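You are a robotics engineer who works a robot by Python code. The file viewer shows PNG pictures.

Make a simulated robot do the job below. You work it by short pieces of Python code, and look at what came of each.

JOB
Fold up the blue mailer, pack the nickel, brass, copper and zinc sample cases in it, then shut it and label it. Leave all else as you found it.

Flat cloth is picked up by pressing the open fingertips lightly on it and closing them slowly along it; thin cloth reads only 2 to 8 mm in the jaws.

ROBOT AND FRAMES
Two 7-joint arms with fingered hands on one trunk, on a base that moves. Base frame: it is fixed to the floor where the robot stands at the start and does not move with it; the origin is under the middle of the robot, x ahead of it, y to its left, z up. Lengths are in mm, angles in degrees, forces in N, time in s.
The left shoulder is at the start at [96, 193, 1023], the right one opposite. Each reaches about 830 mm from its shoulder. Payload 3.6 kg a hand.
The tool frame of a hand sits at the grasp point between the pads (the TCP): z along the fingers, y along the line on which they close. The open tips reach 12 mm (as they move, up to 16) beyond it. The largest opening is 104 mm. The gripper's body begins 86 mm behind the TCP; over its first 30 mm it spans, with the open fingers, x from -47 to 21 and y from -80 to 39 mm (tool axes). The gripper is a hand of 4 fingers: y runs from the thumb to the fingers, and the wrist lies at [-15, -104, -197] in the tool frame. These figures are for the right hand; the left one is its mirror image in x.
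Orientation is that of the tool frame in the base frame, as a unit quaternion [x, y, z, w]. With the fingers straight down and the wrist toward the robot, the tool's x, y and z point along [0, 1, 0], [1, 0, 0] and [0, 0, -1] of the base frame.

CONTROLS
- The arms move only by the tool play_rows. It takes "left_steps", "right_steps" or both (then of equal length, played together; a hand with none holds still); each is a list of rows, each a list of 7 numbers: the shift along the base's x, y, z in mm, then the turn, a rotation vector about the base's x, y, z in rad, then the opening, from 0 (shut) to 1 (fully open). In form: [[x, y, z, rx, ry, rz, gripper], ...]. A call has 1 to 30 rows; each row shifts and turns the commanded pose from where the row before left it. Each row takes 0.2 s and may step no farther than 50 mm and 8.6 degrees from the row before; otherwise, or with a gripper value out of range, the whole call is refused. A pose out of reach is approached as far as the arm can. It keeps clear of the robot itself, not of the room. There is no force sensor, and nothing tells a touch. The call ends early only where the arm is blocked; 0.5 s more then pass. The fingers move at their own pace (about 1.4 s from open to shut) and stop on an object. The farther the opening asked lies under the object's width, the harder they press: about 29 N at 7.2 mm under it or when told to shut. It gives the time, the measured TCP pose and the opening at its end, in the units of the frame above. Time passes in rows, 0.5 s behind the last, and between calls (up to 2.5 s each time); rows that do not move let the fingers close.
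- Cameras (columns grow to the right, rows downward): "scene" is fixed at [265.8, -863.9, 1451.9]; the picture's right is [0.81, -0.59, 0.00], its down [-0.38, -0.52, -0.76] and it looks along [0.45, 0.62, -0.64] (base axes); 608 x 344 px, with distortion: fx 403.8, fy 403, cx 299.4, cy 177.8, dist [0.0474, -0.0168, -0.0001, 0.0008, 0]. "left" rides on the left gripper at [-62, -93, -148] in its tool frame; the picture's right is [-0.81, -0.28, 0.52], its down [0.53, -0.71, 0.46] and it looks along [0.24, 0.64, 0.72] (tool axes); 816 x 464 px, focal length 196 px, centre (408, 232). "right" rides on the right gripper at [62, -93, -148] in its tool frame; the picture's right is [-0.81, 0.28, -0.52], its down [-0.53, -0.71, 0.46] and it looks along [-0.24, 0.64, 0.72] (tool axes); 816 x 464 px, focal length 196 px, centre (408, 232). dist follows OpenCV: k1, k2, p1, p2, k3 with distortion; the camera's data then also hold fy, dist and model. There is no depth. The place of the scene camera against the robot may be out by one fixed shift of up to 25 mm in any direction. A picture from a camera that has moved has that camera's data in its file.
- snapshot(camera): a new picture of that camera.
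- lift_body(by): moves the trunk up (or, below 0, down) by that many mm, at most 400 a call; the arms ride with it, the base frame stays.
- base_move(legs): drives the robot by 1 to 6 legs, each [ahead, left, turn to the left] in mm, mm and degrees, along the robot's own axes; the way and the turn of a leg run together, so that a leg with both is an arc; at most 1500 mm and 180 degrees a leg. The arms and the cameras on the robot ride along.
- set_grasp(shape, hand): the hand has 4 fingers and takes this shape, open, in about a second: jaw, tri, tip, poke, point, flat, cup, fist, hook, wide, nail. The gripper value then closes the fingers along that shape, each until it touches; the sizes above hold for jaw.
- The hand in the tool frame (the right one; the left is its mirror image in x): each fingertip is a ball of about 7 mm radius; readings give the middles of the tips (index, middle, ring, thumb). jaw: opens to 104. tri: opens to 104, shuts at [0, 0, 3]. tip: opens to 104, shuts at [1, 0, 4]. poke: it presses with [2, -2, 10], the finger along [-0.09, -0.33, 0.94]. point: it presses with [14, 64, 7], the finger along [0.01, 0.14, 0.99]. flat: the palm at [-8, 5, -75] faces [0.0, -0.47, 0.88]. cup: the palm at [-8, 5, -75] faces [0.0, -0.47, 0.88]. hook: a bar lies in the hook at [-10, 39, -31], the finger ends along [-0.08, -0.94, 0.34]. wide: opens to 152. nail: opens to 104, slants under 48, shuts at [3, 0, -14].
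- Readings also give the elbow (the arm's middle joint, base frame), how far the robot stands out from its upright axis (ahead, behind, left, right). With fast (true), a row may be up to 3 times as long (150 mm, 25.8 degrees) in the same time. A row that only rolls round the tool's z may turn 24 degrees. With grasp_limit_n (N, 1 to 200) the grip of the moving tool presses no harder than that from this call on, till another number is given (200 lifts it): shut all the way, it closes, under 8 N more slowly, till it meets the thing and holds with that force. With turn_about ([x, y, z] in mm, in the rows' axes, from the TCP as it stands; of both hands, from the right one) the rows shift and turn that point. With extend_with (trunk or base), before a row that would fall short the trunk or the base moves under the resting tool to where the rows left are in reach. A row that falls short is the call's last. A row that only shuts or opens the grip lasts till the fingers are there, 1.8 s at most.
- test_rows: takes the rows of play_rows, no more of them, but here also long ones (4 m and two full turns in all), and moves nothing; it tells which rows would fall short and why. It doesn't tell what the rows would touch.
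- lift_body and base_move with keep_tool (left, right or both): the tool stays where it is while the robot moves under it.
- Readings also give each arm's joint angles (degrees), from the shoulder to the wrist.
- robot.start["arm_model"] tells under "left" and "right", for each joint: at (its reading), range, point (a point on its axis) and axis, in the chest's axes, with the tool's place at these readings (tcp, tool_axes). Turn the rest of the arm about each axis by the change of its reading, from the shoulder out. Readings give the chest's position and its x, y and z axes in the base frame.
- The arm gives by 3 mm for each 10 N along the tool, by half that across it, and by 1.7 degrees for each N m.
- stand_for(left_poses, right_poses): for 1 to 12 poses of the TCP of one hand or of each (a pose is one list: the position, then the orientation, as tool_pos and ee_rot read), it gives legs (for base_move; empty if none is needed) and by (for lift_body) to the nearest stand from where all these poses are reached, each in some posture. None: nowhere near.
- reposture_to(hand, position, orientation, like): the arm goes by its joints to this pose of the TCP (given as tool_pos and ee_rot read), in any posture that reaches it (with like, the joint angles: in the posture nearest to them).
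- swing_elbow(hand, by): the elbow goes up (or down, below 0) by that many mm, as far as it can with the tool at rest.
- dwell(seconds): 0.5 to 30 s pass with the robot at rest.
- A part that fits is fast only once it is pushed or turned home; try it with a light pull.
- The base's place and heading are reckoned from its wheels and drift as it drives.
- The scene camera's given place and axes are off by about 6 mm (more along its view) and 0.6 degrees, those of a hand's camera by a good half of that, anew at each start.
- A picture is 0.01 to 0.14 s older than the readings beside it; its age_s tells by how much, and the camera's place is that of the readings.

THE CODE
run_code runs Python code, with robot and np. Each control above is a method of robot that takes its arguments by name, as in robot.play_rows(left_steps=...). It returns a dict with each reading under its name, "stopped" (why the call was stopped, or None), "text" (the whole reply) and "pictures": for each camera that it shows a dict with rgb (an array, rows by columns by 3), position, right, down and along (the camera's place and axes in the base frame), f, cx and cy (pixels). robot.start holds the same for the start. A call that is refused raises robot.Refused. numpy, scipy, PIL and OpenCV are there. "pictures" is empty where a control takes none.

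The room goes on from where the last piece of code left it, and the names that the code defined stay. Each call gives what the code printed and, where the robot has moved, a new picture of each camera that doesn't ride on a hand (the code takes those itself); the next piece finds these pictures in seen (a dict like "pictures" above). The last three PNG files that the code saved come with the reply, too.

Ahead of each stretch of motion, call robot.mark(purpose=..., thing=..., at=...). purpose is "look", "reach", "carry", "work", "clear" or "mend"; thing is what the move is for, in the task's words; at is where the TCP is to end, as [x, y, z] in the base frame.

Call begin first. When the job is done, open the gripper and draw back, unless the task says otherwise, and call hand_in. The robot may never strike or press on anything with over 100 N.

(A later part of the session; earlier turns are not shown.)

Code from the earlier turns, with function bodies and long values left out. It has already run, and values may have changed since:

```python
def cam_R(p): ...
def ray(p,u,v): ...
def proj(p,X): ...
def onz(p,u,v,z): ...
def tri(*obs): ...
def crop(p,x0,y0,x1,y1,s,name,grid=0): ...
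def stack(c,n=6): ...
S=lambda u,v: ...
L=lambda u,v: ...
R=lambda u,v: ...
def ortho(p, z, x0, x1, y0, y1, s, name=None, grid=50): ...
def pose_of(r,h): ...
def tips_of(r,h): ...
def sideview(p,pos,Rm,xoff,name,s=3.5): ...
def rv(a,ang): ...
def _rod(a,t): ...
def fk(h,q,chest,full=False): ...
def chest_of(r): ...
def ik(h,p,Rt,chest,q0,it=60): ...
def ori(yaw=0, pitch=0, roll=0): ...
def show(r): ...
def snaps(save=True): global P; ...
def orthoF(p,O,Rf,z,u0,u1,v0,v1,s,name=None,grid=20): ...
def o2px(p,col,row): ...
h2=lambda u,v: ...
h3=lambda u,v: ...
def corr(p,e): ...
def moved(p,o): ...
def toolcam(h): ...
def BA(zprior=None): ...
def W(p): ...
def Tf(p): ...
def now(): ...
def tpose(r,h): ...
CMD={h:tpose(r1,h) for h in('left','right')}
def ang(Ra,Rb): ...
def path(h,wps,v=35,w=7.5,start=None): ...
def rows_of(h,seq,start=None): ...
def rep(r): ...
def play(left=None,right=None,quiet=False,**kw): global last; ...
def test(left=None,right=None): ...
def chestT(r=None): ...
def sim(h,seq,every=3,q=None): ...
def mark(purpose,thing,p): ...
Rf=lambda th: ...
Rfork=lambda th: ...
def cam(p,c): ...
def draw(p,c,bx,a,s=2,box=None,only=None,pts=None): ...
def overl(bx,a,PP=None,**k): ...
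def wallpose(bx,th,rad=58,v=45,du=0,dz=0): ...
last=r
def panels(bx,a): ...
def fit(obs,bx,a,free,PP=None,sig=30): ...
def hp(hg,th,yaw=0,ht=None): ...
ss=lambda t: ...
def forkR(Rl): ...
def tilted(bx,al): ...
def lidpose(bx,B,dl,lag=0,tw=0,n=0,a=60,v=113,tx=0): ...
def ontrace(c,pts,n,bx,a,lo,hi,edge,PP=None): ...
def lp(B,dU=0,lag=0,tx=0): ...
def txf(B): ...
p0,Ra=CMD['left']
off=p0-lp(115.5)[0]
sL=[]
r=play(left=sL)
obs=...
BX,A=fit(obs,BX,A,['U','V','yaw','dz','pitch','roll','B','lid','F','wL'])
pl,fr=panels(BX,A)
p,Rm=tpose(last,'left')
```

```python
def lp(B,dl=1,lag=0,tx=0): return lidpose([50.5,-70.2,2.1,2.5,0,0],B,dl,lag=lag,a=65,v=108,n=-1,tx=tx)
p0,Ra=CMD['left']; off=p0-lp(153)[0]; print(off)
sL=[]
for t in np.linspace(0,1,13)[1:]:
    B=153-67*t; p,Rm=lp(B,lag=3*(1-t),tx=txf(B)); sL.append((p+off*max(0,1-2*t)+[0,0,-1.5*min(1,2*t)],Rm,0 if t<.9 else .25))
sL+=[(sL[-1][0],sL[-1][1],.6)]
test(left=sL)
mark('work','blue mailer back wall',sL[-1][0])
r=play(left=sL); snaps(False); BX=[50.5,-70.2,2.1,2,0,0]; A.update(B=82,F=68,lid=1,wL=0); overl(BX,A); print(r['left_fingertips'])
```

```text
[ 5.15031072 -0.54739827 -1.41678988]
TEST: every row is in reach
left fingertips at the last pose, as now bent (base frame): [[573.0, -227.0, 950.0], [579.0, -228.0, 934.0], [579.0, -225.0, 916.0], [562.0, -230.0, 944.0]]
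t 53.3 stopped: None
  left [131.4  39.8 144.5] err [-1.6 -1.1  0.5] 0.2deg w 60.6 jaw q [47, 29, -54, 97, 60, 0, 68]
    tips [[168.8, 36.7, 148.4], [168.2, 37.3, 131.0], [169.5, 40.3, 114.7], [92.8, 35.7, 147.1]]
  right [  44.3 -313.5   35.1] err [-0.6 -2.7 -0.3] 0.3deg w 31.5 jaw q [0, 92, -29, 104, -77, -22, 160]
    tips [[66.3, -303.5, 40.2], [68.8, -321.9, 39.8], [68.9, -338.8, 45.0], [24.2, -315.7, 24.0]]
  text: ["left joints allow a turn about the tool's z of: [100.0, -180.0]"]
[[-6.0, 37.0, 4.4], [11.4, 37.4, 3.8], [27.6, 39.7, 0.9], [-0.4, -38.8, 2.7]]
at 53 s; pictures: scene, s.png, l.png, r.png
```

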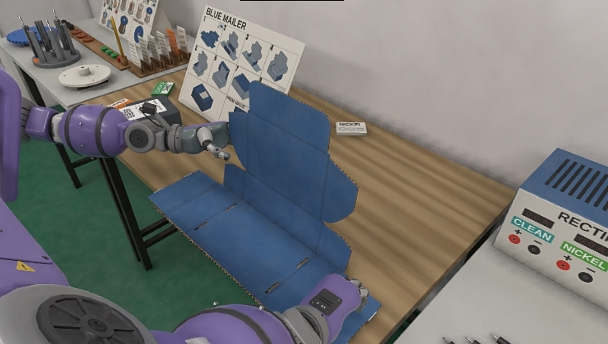

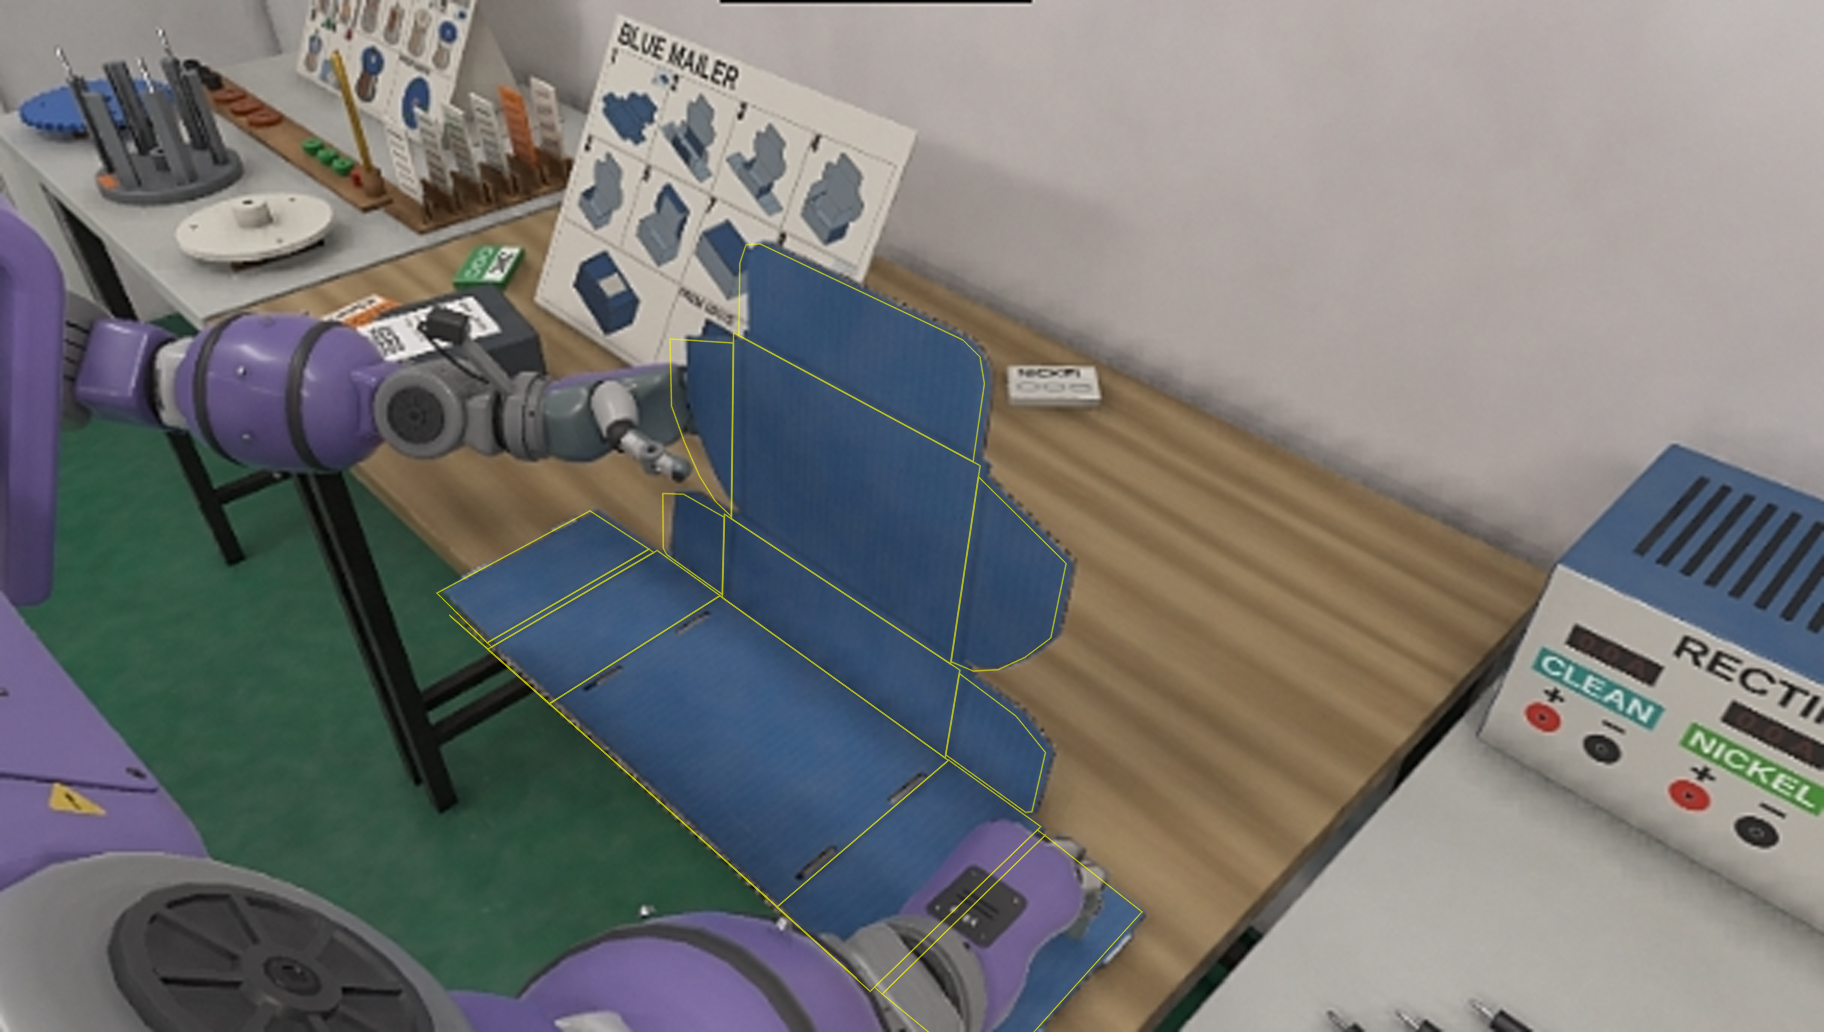

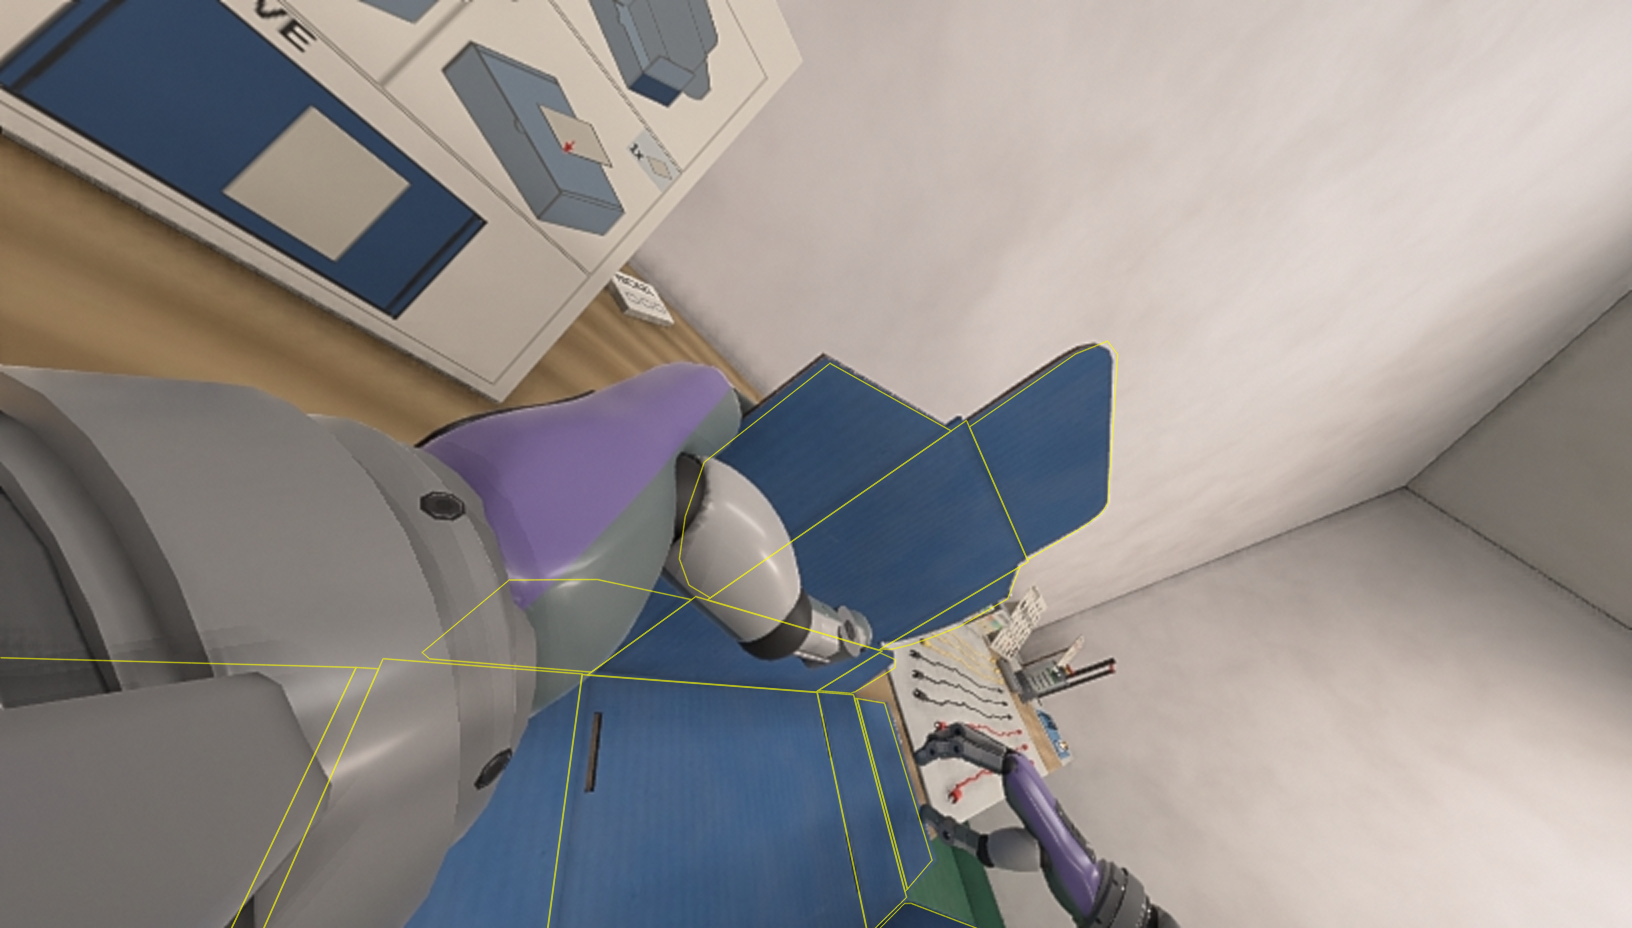

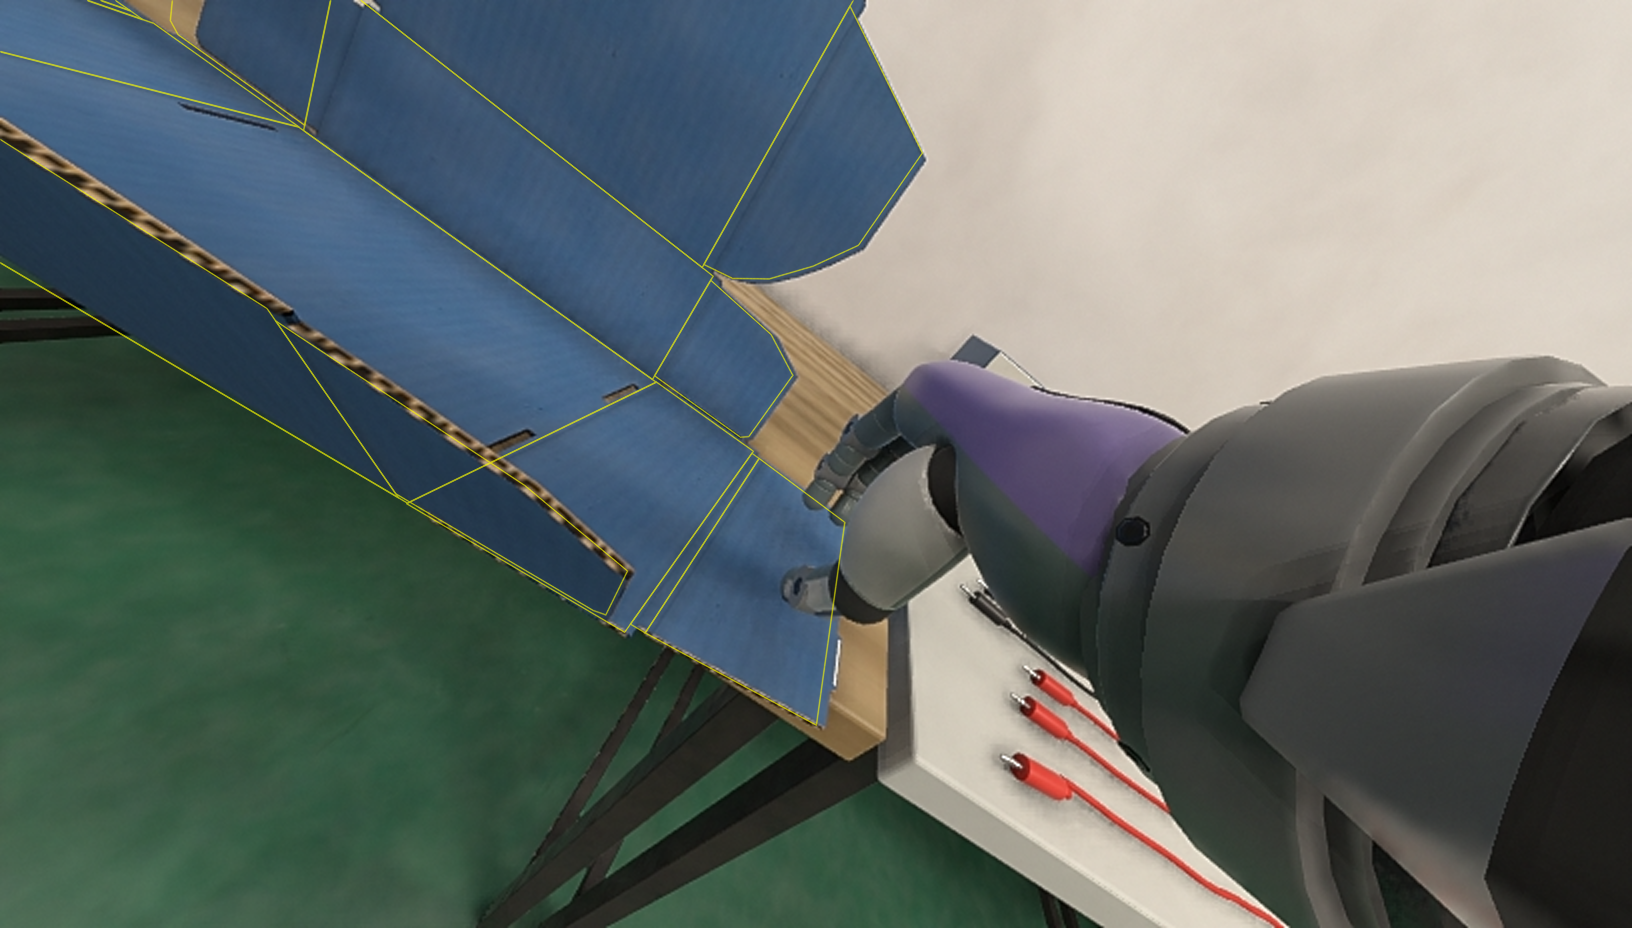

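```python
obs=[('scene','iL',1,(441,594)),('scene','iL',2,(594,511)),('scene','iR',2,(1143,912)),('scene','wR',5,(1073,558)),('scene','wL',5,(688,338)),('scene','eBR',3,(1053,745)),('scene','eBL',3,(678,490)),('scene','base',(40.2,-111.5),(907,788)),('scene','base',(-40.2,-111.5),(816,863)),('scene','base',(-40.2,111.5),(603,678)),('scene','base',(40.2,111.5),(693,623)),
('left','wL',5,(824,355)),('left','lid',2,(958,418)),('left','base',(40.2,111.5),(593,753)),('right','wR',5,(926,159)),('right','eBR',3,(796,376)),('right','iR',1,(825,725)),('right','oR',1,(628,633)),('right','base',(40.2,-111.5),(621,394)),('right','eFR',3,(630,574)),('right','F',3,(290,314))]
BX,A=fit(obs,BX,A,['U','V','yaw','dz','B','lid','F','wL'])
BX=[BX[0],BX[1],BX[2],1.5,0,0]
def boxp(u,v,w,bx=None):
    bx=bx or BX; q=rv([0,0,1],bx[2])@[u,v,0]; return np.array([bx[0]+q[0],bx[1]+q[1],w])
TIP={'left':np.array([11,59.3,3.6]),'right':np.array([-11,59.3,3.6])}   # middle fingertip, jaw open
def earpose(h,name,th,rho,r=10,w=52,pitch=12,a=None,over=0):
    aa=dict(a or A); aa[name]=th; O,Rm=panels(BX,aa)[1][name]
    sv=1 if name[2]=='L' else -1; su=1 if name[1]=='B' else -1
    d=Rm[:,1]*sv; n=-Rm[:,2]; up=Rm[:,0]*su
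    Rh=ori(BX[2]-90*sv,pitch)
    c=O+rho*d+n*(r+17*abs(n@Rh[:,0])-over); c=c+up*(w-c[2])/up[2]
    return c-Rh@TIP[h],Rh
def earsweep(h,name,end=138,n=14,over=5):
    out=[]
    for th in np.linspace(0,end,n+1)[1:]:
        rho=np.interp(th,[0,45,90,138],[57,45,48,63]); out.append((*earpose(h,name,th,rho,over=over*ss((th-90)/48)),1.))
    return out
pre=earpose('left','eBL',0,57,r=16); print(pre[0])
p0,Ra=CMD['left']
sL=path('left',[(p0+[4,80,0],Ra,.6,2),(pre[0]+[0,20,30],ori(BX[2]-90,12,0)@rv([0,1,0],0),1),(pre[0],pre[1],1,2)],w=8.4)
hold=boxp(5,-5,11); Rh=ori(BX[2]+90,-6)
sR=path('right',[(boxp(2,-60,50),ori(BX[2]+80,-2),.3),(hold+[0,0,14],Rh,.3,2),(hold,Rh,.3,3)],w=8.2)
print(len(sL),len(sR)); sim('left',sL+earsweep('left','eBL')); sim('right',sR); test(left=sL+earsweep('left','eBL'),right=sR)
```

```text
fit [52.4, -72.7, 1.8, 2.1, 0.0, 0.0] {'F': 68.1, 'B': 75.6, 'lid': 9.8, 'oL': -0.0, 'wL': -2.7} res [0.9, 0.5, 1.2, 1.8, 1.5, 1.8, 1.1, 0.4, 0.8, 0.5, 0.4, 0.3, 1.2, 2.1, 1.4, 0.7, 2.4, 1.4, 0.6, 3.5, 0.6]
[157.10729739 161.02911354  43.1921681 ]
18 15
   left 0 [135.  90. 144.] [55, 41, -67, 98, 64, 10, 75] e 0 0 mg 46 el [-158.  495.  212.] wr [ 23. 283. 134.]
   left 3 [141. 139. 142.] [76, 49, -90, 92, 41, 25, 98] e 0 0 mg 52 el [-120.  526.  284.] wr [ 60. 347. 146.]
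   left 6 [146. 159. 133.] [87, 47, -98, 82, 15, 34, 108] e 0 0 mg 49 el [-95. 520. 315.] wr [111. 376. 170.]
   left 9 [152. 172. 118.] [91, 44, -97, 75, -9, 42, 111] e 0 0 mg 50 el [-77. 506. 326.] wr [150. 380. 200.]
   left 12 [156. 179.  98.] [93, 41, -93, 73, -31, 47, 109] e 0 0 mg 54 el [-65. 493. 331.] wr [170. 361. 227.]
   left 15 [157. 181.  73.] [93, 39, -91, 77, -54, 47, 107] e 0 0 mg 56 el [-58. 484. 332.] wr [168. 325. 244.]
   left 18 [141. 162.  43.] [87, 37, -87, 78, -61, 45, 110] e 0 0 mg 60 el [-64. 476. 305.] wr [151. 305. 214.]
   left 21 [111. 153.  43.] [85, 40, -86, 87, -67, 42, 116] e 0 0 mg 56 el [-76. 489. 301.] wr [122. 297. 214.]
   left 24 [ 85. 133.  43.] [84, 41, -88, 93, -73, 38, 124] e 0 0 mg 48 el [-78. 492. 299.] wr [ 96. 277. 214.]
   left 27 [ 72. 106.  43.] [84, 38, -89, 96, -79, 36, 132] e 0 0 mg 40 el [-72. 480. 295.] wr [ 82. 249. 214.]
   left 30 [67. 77. 43.] [83, 34, -88, 95, -85, 36, 138] e 0 0 mg 34 el [-65. 462. 285.] wr [ 78. 220. 214.]
   left 31 [70. 66. 43.] [83, 32, -86, 94, -87, 37, 139] e 0 0 mg 33 el [-62. 452. 281.] wr [ 80. 210. 214.]
   right 0 [  46. -300.   39.] [2, 92, -28, 103, -94, -15, 171] e 0 0 mg 1 el [-299. -383.  407.] wr [-110. -354.  190.]
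   right 3 [  50. -256.   47.] [-37, 133, -17, 101, -93, -44, 172] e 9 14 mg 0 el [-127. -308.  498.] wr [ -62. -346.  218.]
   right 6 [  54. -198.   50.] [-41, 147, -19, 101, -101, -48, 172] e 23 15 mg 0 el [ -75. -253.  507.] wr [ -23. -319.  230.]
   right 9 [  56. -133.   50.] [-41, 147, -13, 101, -115, -42, 172] e 57 16 mg 0 el [ -73. -250.  507.] wr [  -4. -290.  229.]
   right 12 [ 58. -78.  18.] [-46, 147, -4, 101, -117, -32, 172] e 81 14 mg 0 el [ -65. -247.  487.] wr [   7. -250.  207.]
   right 14 [ 58. -78.  11.] [-47, 147, -4, 100, -117, -32, 172] e 83 14 mg 0 el [ -63. -247.  482.] wr [   7. -251.  201.]
TEST: right hand would fall short: row 2, 3, 4, 5, 6, 7, 8, 9, 10, 11, 12, 13, 14, 15, 16, 17, 18, 19, 20, 21, 22, 23, 24, 25, 26, 27, 28, 29, 30 (row 2: joint 7 at its end (1 is at the shoulder); short by 13.0 mm and 7.0 degrees; another posture of the arm reaches the last pose; with extend_with the robot looks for a place from which the rows are in reach)
left fingertips at the last pose, as now bent (base frame): [[505.0, -249.0, 848.0], [522.0, -246.0, 848.0], [538.0, -243.0, 852.0], [497.0, -174.0, 833.0]]
right fingertips at the last pose, as now bent (base frame): [[504.0, -333.0, 804.0], [520.0, -330.0, 804.0], [537.0, -326.0, 808.0], [518.0, -377.0, 810.0]]
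at 53 s; pictures: scene
```

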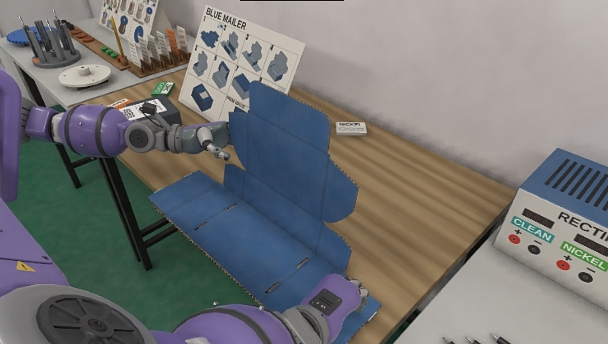

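```python
for name,wps in {'a':[(boxp(0,-215,55),ori(0,-14),.3),(boxp(2,-60,50),ori(BX[2]+80,-6),.3)],
 'b':[(boxp(0,-190,50),ori(-5,-5),.3),(boxp(2,-60,50),ori(BX[2]+80,-6),.3)],
 'c':[(boxp(0,-120,50),ori(5,0),.3),(boxp(2,-40,45),ori(BX[2]+80,-6),.3)],
 'd':[(boxp(0,-150,50),ori(20,-8),.3),(boxp(2,-40,45),ori(BX[2]+80,-6),.3)]}.items():
    s=path('right',wps+[(hold+[0,0,14],Rh,.3,2),(hold,Rh,.3,3)],w=8.2); print(name,len(s)); test(right=s)
sim('right',s,2)
```

```text
a 21
TEST: every row is in reach
right fingertips at the last pose, as now bent (base frame): [[504.0, -333.0, 804.0], [520.0, -330.0, 804.0], [537.0, -326.0, 808.0], [518.0, -377.0, 810.0]]
b 20
TEST: every row is in reach
right fingertips at the last pose, as now bent (base frame): [[504.0, -333.0, 804.0], [520.0, -330.0, 804.0], [537.0, -326.0, 808.0], [518.0, -377.0, 810.0]]
c 19
TEST: every row is in reach
right fingertips at the last pose, as now bent (base frame): [[504.0, -333.0, 804.0], [520.0, -330.0, 804.0], [537.0, -326.0, 808.0], [518.0, -377.0, 810.0]]
d 17
TEST: every row is in reach
right fingertips at the last pose, as now bent (base frame): [[504.0, -333.0, 804.0], [520.0, -330.0, 804.0], [537.0, -326.0, 808.0], [518.0, -377.0, 810.0]]
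   right 0 [  49. -286.   41.] [-2, 91, -20, 108, -34, -10, 116] e 0 0 mg 36 el [-298. -382.  405.] wr [ -96. -328.  205.]
   right 2 [  56. -242.   49.] [-30, 112, 6, 110, 18, -11, 80] e 0 0 mg 34 el [-206. -360.  471.] wr [ -38. -284.  247.]
   right 4 [  57. -206.   50.] [-33, 128, 4, 109, 30, -4, 74] e 0 0 mg 19 el [-143. -318.  506.] wr [  -4. -256.  259.]
   right 6 [  57. -179.   49.] [-35, 133, 5, 107, 25, 4, 70] e 0 0 mg 14 el [-123. -302.  509.] wr [  10. -244.  258.]
   right 8 [  56. -154.   48.] [-38, 136, 8, 105, 12, 12, 72] e 0 0 mg 11 el [-108. -289.  505.] wr [  28. -231.  256.]
   right 10 [  56. -128.   46.] [-42, 136, 15, 102, -6, 19, 78] e 0 0 mg 11 el [ -98. -284.  493.] wr [  48. -211.  254.]
   right 12 [ 57. -91.  36.] [-49, 138, 25, 99, -21, 25, 84] e 0 0 mg 9 el [ -82. -274.  471.] wr [  67. -175.  243.]
   right 14 [ 58. -78.  19.] [-55, 139, 31, 96, -28, 27, 86] e 0 0 mg 8 el [ -75. -269.  448.] wr [  75. -160.  226.]
   right 16 [ 58. -78.  11.] [-56, 139, 32, 95, -28, 27, 85] e 0 0 mg 8 el [ -73. -269.  442.] wr [  75. -160.  218.]
at 53 s; pictures: scene
```

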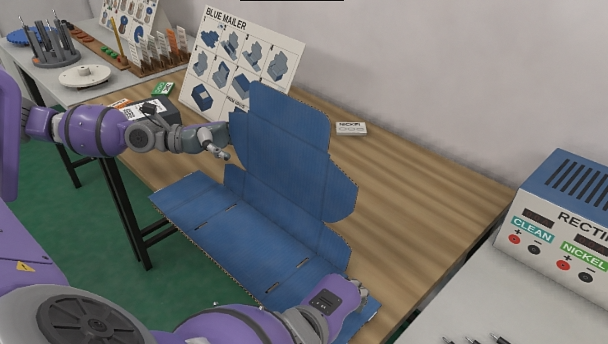

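```python
hold=boxp(-5,-8,11)
sR=path('right',[(boxp(0,-150,50),ori(20,-8),.3),(boxp(-5,-40,45),ori(BX[2]+80,-6),.3),(hold+[0,0,14],Rh,.3,2),(hold,Rh,.3,3)],w=8.2)
A.update(B=77,lid=8,wL=0)
pre=earpose('left','eBL',0,57,r=17)
p0,Ra=CMD['left']
sL=path('left',[(p0+[6,82,0],Ra,.7,2),(pre[0]+[2,25,35],pre[1],1),(pre[0],pre[1],1,2)],w=8.4)
test(left=sL,right=sR)
mark('reach','blue mailer back left ear',pre[0])
r=play(left=sL,right=sR); snaps(False); overl(BX,A); print(r['right_elbow'],r['left_elbow'])
```

```text
TEST: every row is in reach
left fingertips at the last pose, as now bent (base frame): [[576.0, -141.0, 847.0], [593.0, -138.0, 847.0], [610.0, -135.0, 852.0], [569.0, -66.0, 832.0]]
right fingertips at the last pose, as now bent (base frame): [[494.0, -337.0, 804.0], [510.0, -334.0, 804.0], [527.0, -331.0, 808.0], [508.0, -381.0, 810.0]]
t 58.5 stopped: None
  left [158.6 158.9  45.4] err [ 1.9 -2.2  2.2] 0.2deg w 97.9 jaw q [107, 30, -123, 72, -16, 35, 84]
    tips [[154.7, 102.7, 54.5], [171.4, 101.1, 53.5], [188.8, 100.8, 58.1], [156.8, 216.5, 31.3]]
  right [ 47.2 -78.5  17.1] err [-0.5  2.3  6.1] 1.0deg w 29.8 jaw q [-54, 139, 27, 97, -21, 25, 79]
    tips [[40.9, -59.1, 12.0], [57.7, -56.6, 11.7], [74.6, -53.1, 15.4], [47.3, -102.3, 16.7]]
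  text: ["left joints allow a turn about the tool's z of: [70.0, -240.0]", "right joints allow a turn about the tool's z of: [120.0, -50.0]"]
[413.0, -561.8, 1252.7] [356.2, 150.3, 1179.0]
at 59 s; pictures: scene, s.png, l.png, r.png
```

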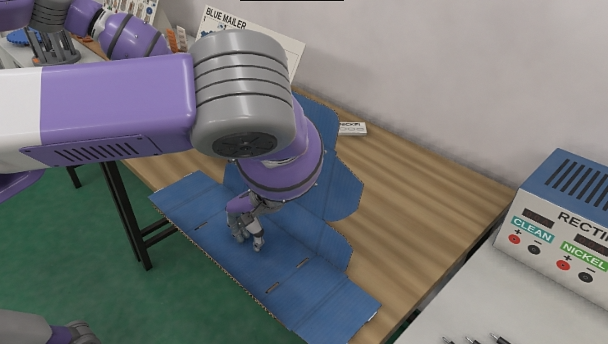

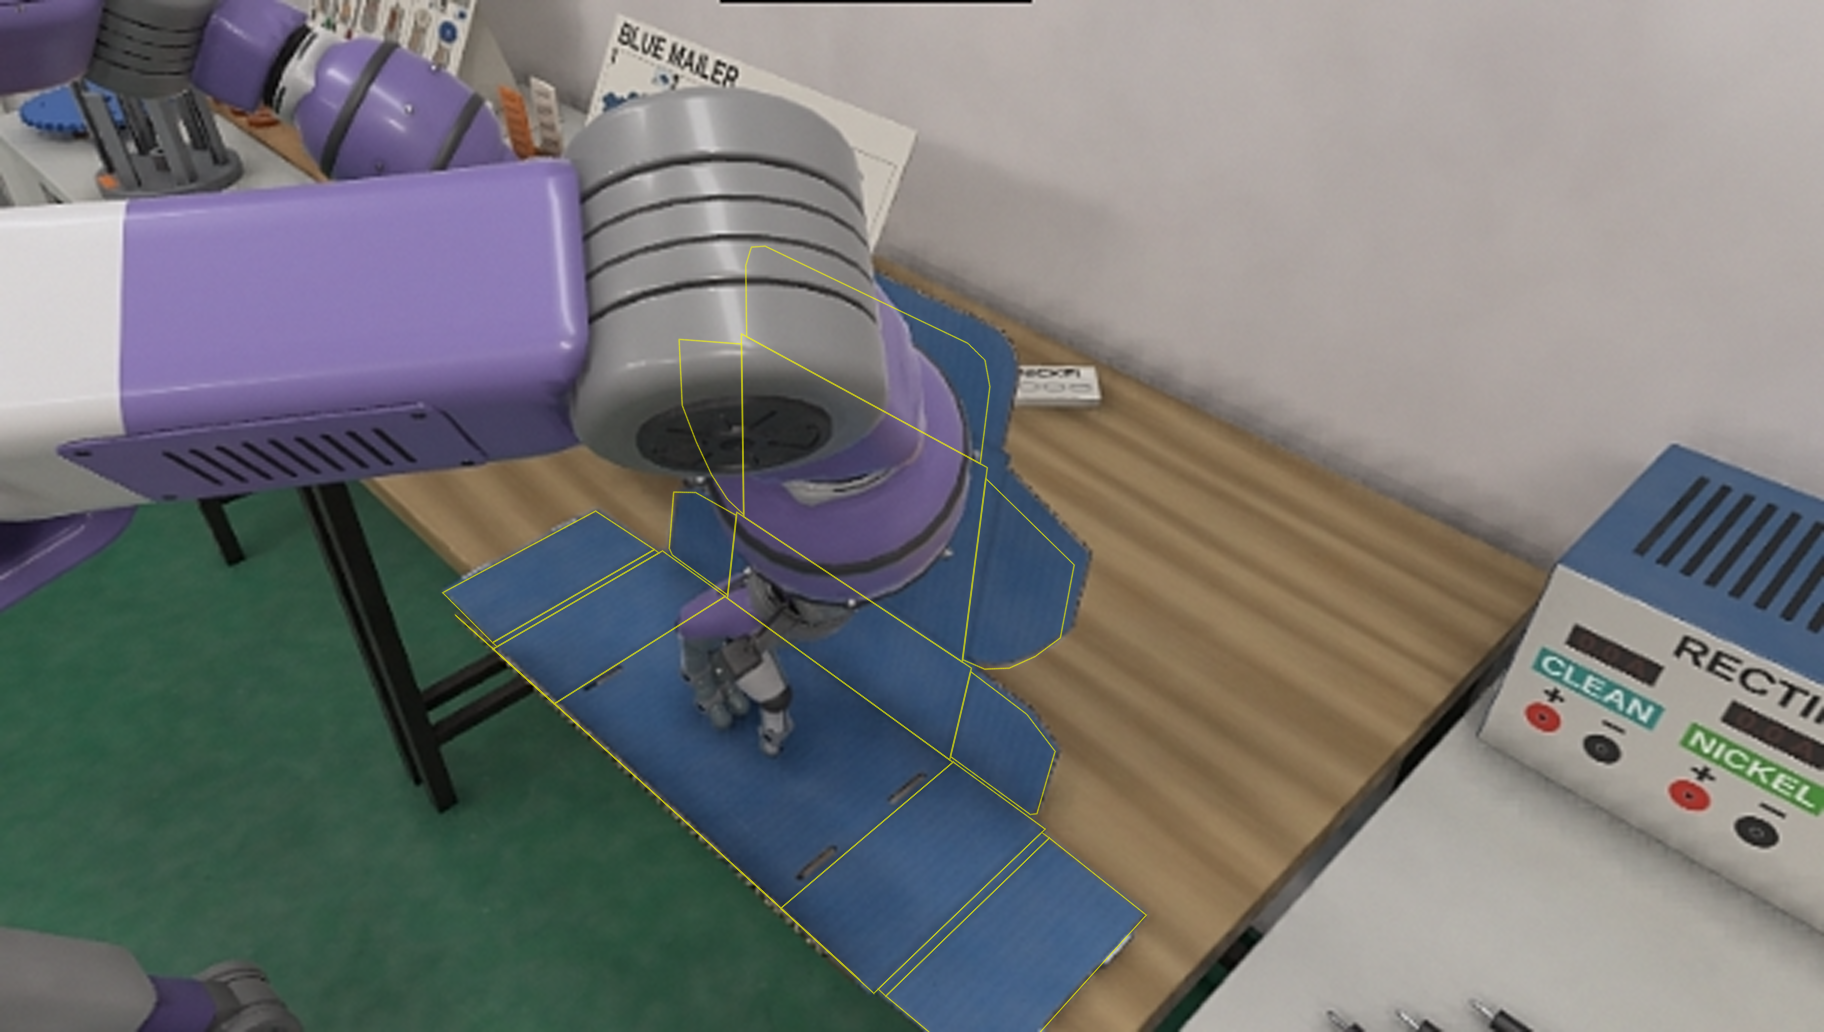

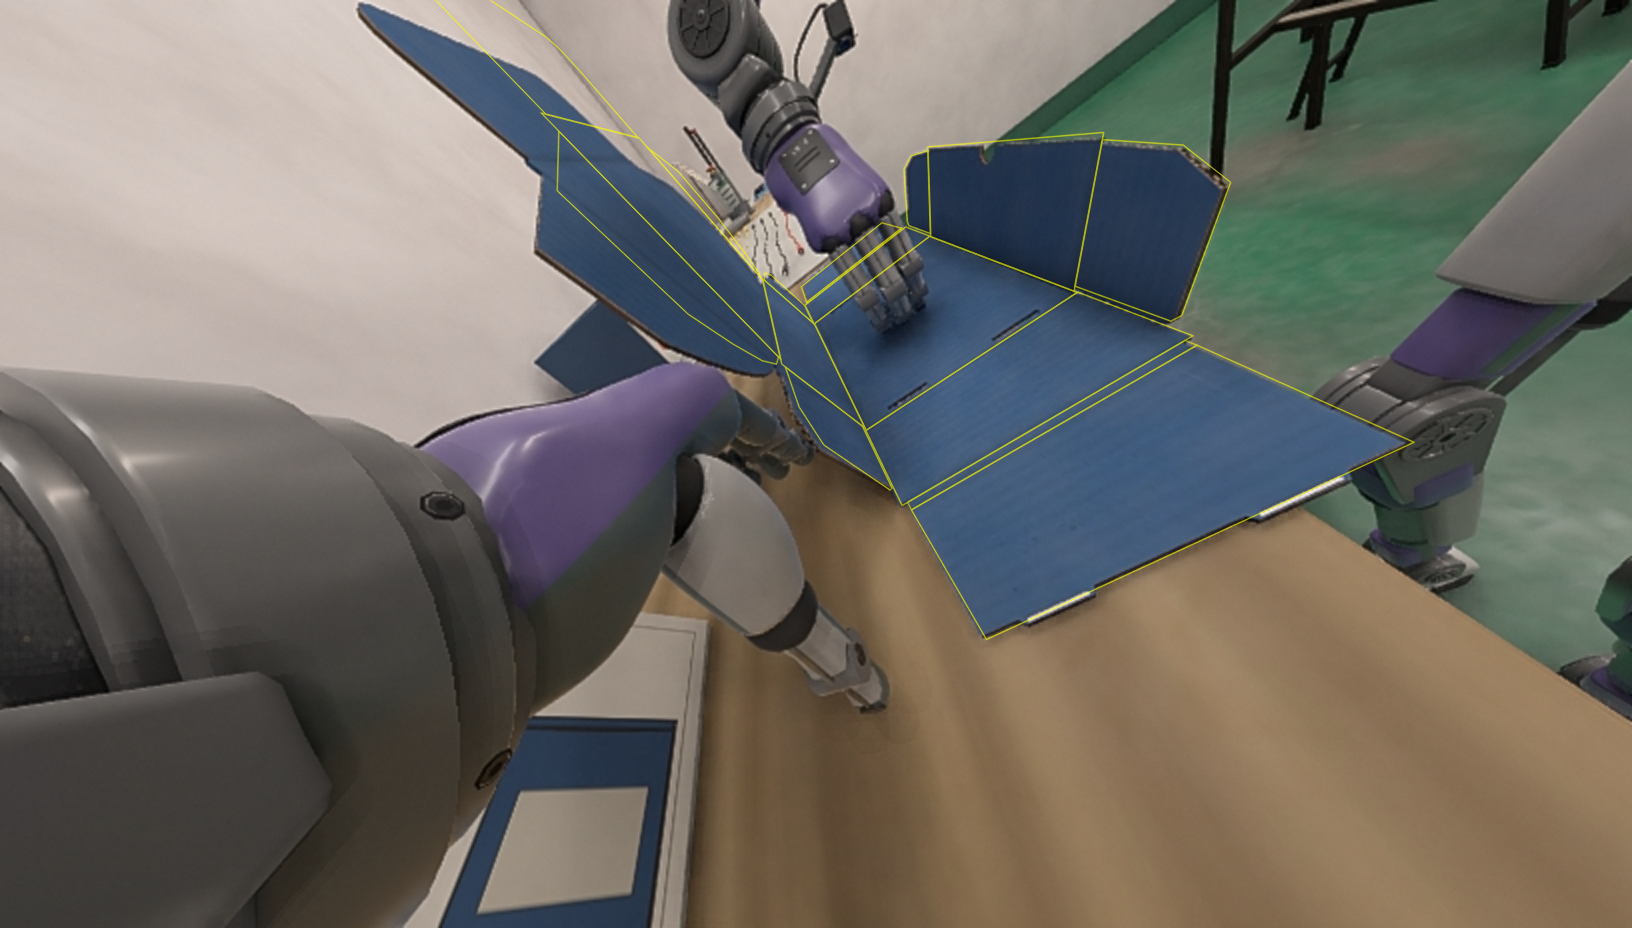

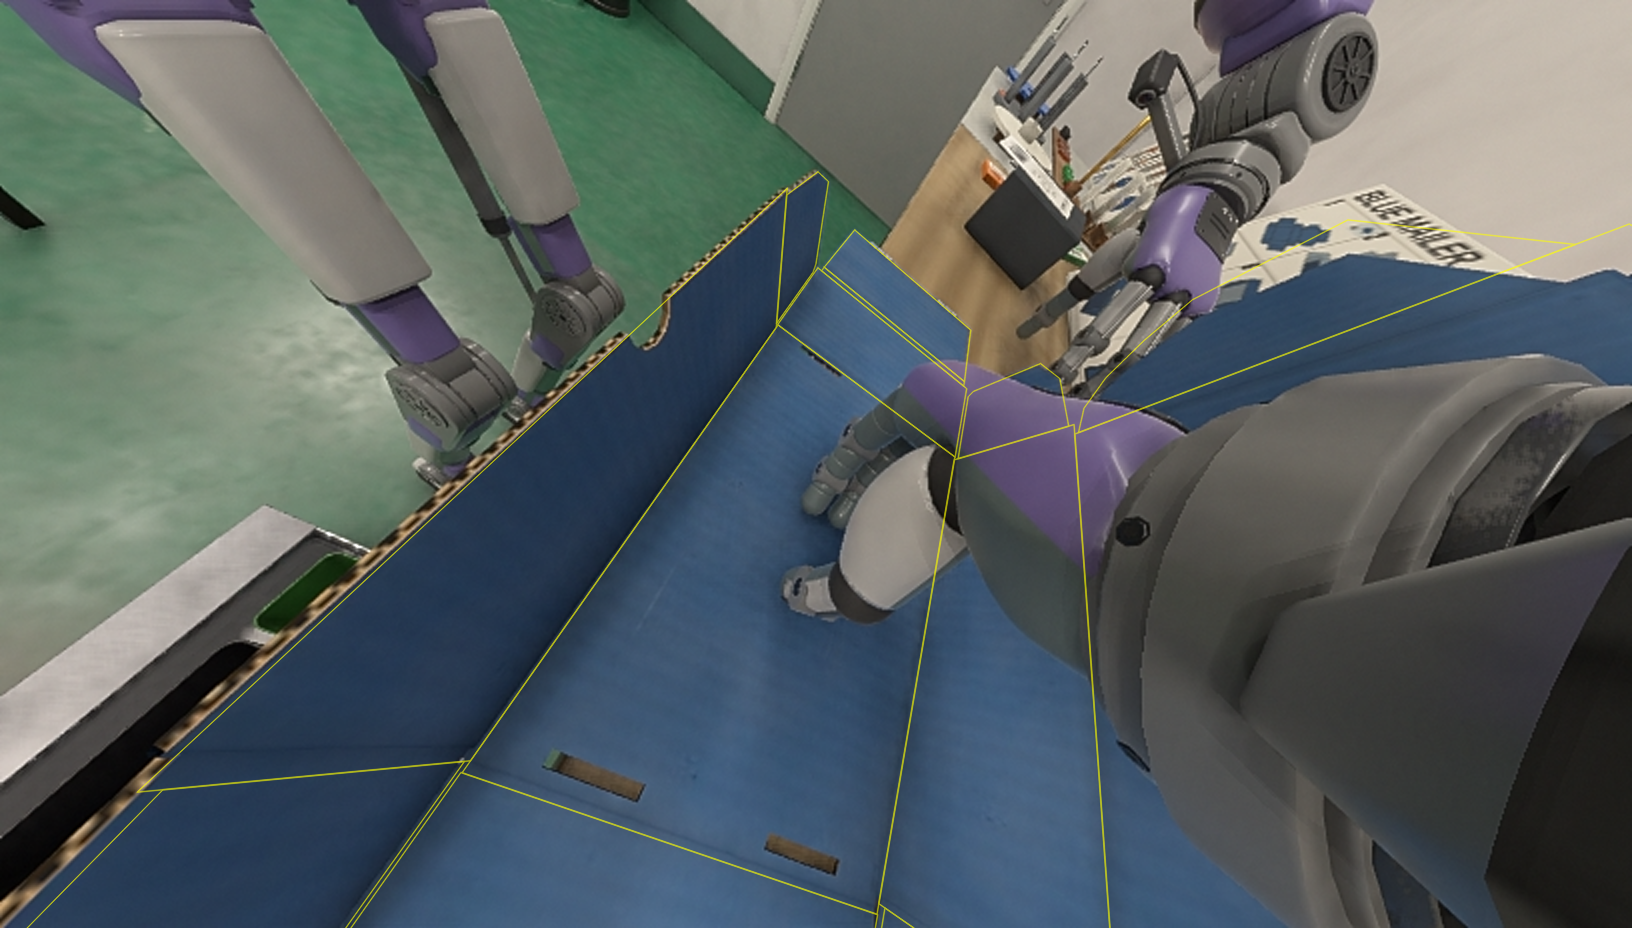

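```python
A.update(B=74,lid=2)
def earsweep(h,name,end=140,n=13,over=5):
    out=[]; wall=name[1]
    for th in np.linspace(0,end,n+1)[1:]:
        rho=np.interp(th,[0,45,90,140],[55,45,48,63]); aa=dict(A); aa[wall]=A[wall]+np.interp(th,[0,20,50,90,140],[0,5,5,0,-4])
        out.append((*earpose(h,name,th,rho,over=over*ss((th-90)/50),a=aa,w=51),1.))
    return out
sL=earsweep('left','eBL'); test(left=sL)
mark('work','blue mailer back left ear',sL[-1][0])
r=play(left=sL); snaps(False); A['eBL']=138; overl(BX,A)
```

```text
TEST: every row is in reach
left fingertips at the last pose, as now bent (base frame): [[513.0, -268.0, 851.0], [530.0, -267.0, 851.0], [547.0, -264.0, 855.0], [498.0, -155.0, 828.0]]
t 63.7 stopped: None
  left [72.3 63.9 45. ] err [-1.9 -0.3  2.8] 0.2deg w 97.1 jaw q [112, 23, -129, 93, -17, 12, 93]
    tips [[67.8, 6.0, 54.4], [85.1, 6.2, 53.2], [101.1, 5.4, 57.8], [70.5, 121.5, 30.8]]
  right [ 47.5 -79.9  17.7] err [-0.2  1.   6.7] 0.8deg w 32.2 jaw q [-54, 139, 27, 97, -21, 26, 79]
    tips [[40.2, -57.0, 11.9], [56.7, -56.9, 12.2], [74.8, -54.4, 15.9], [47.7, -103.7, 17.4]]
  text: ["left joints allow a turn about the tool's z of: [290.0, -190.0]"]
at 64 s; pictures: scene, s.png, l.png, r.png
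```

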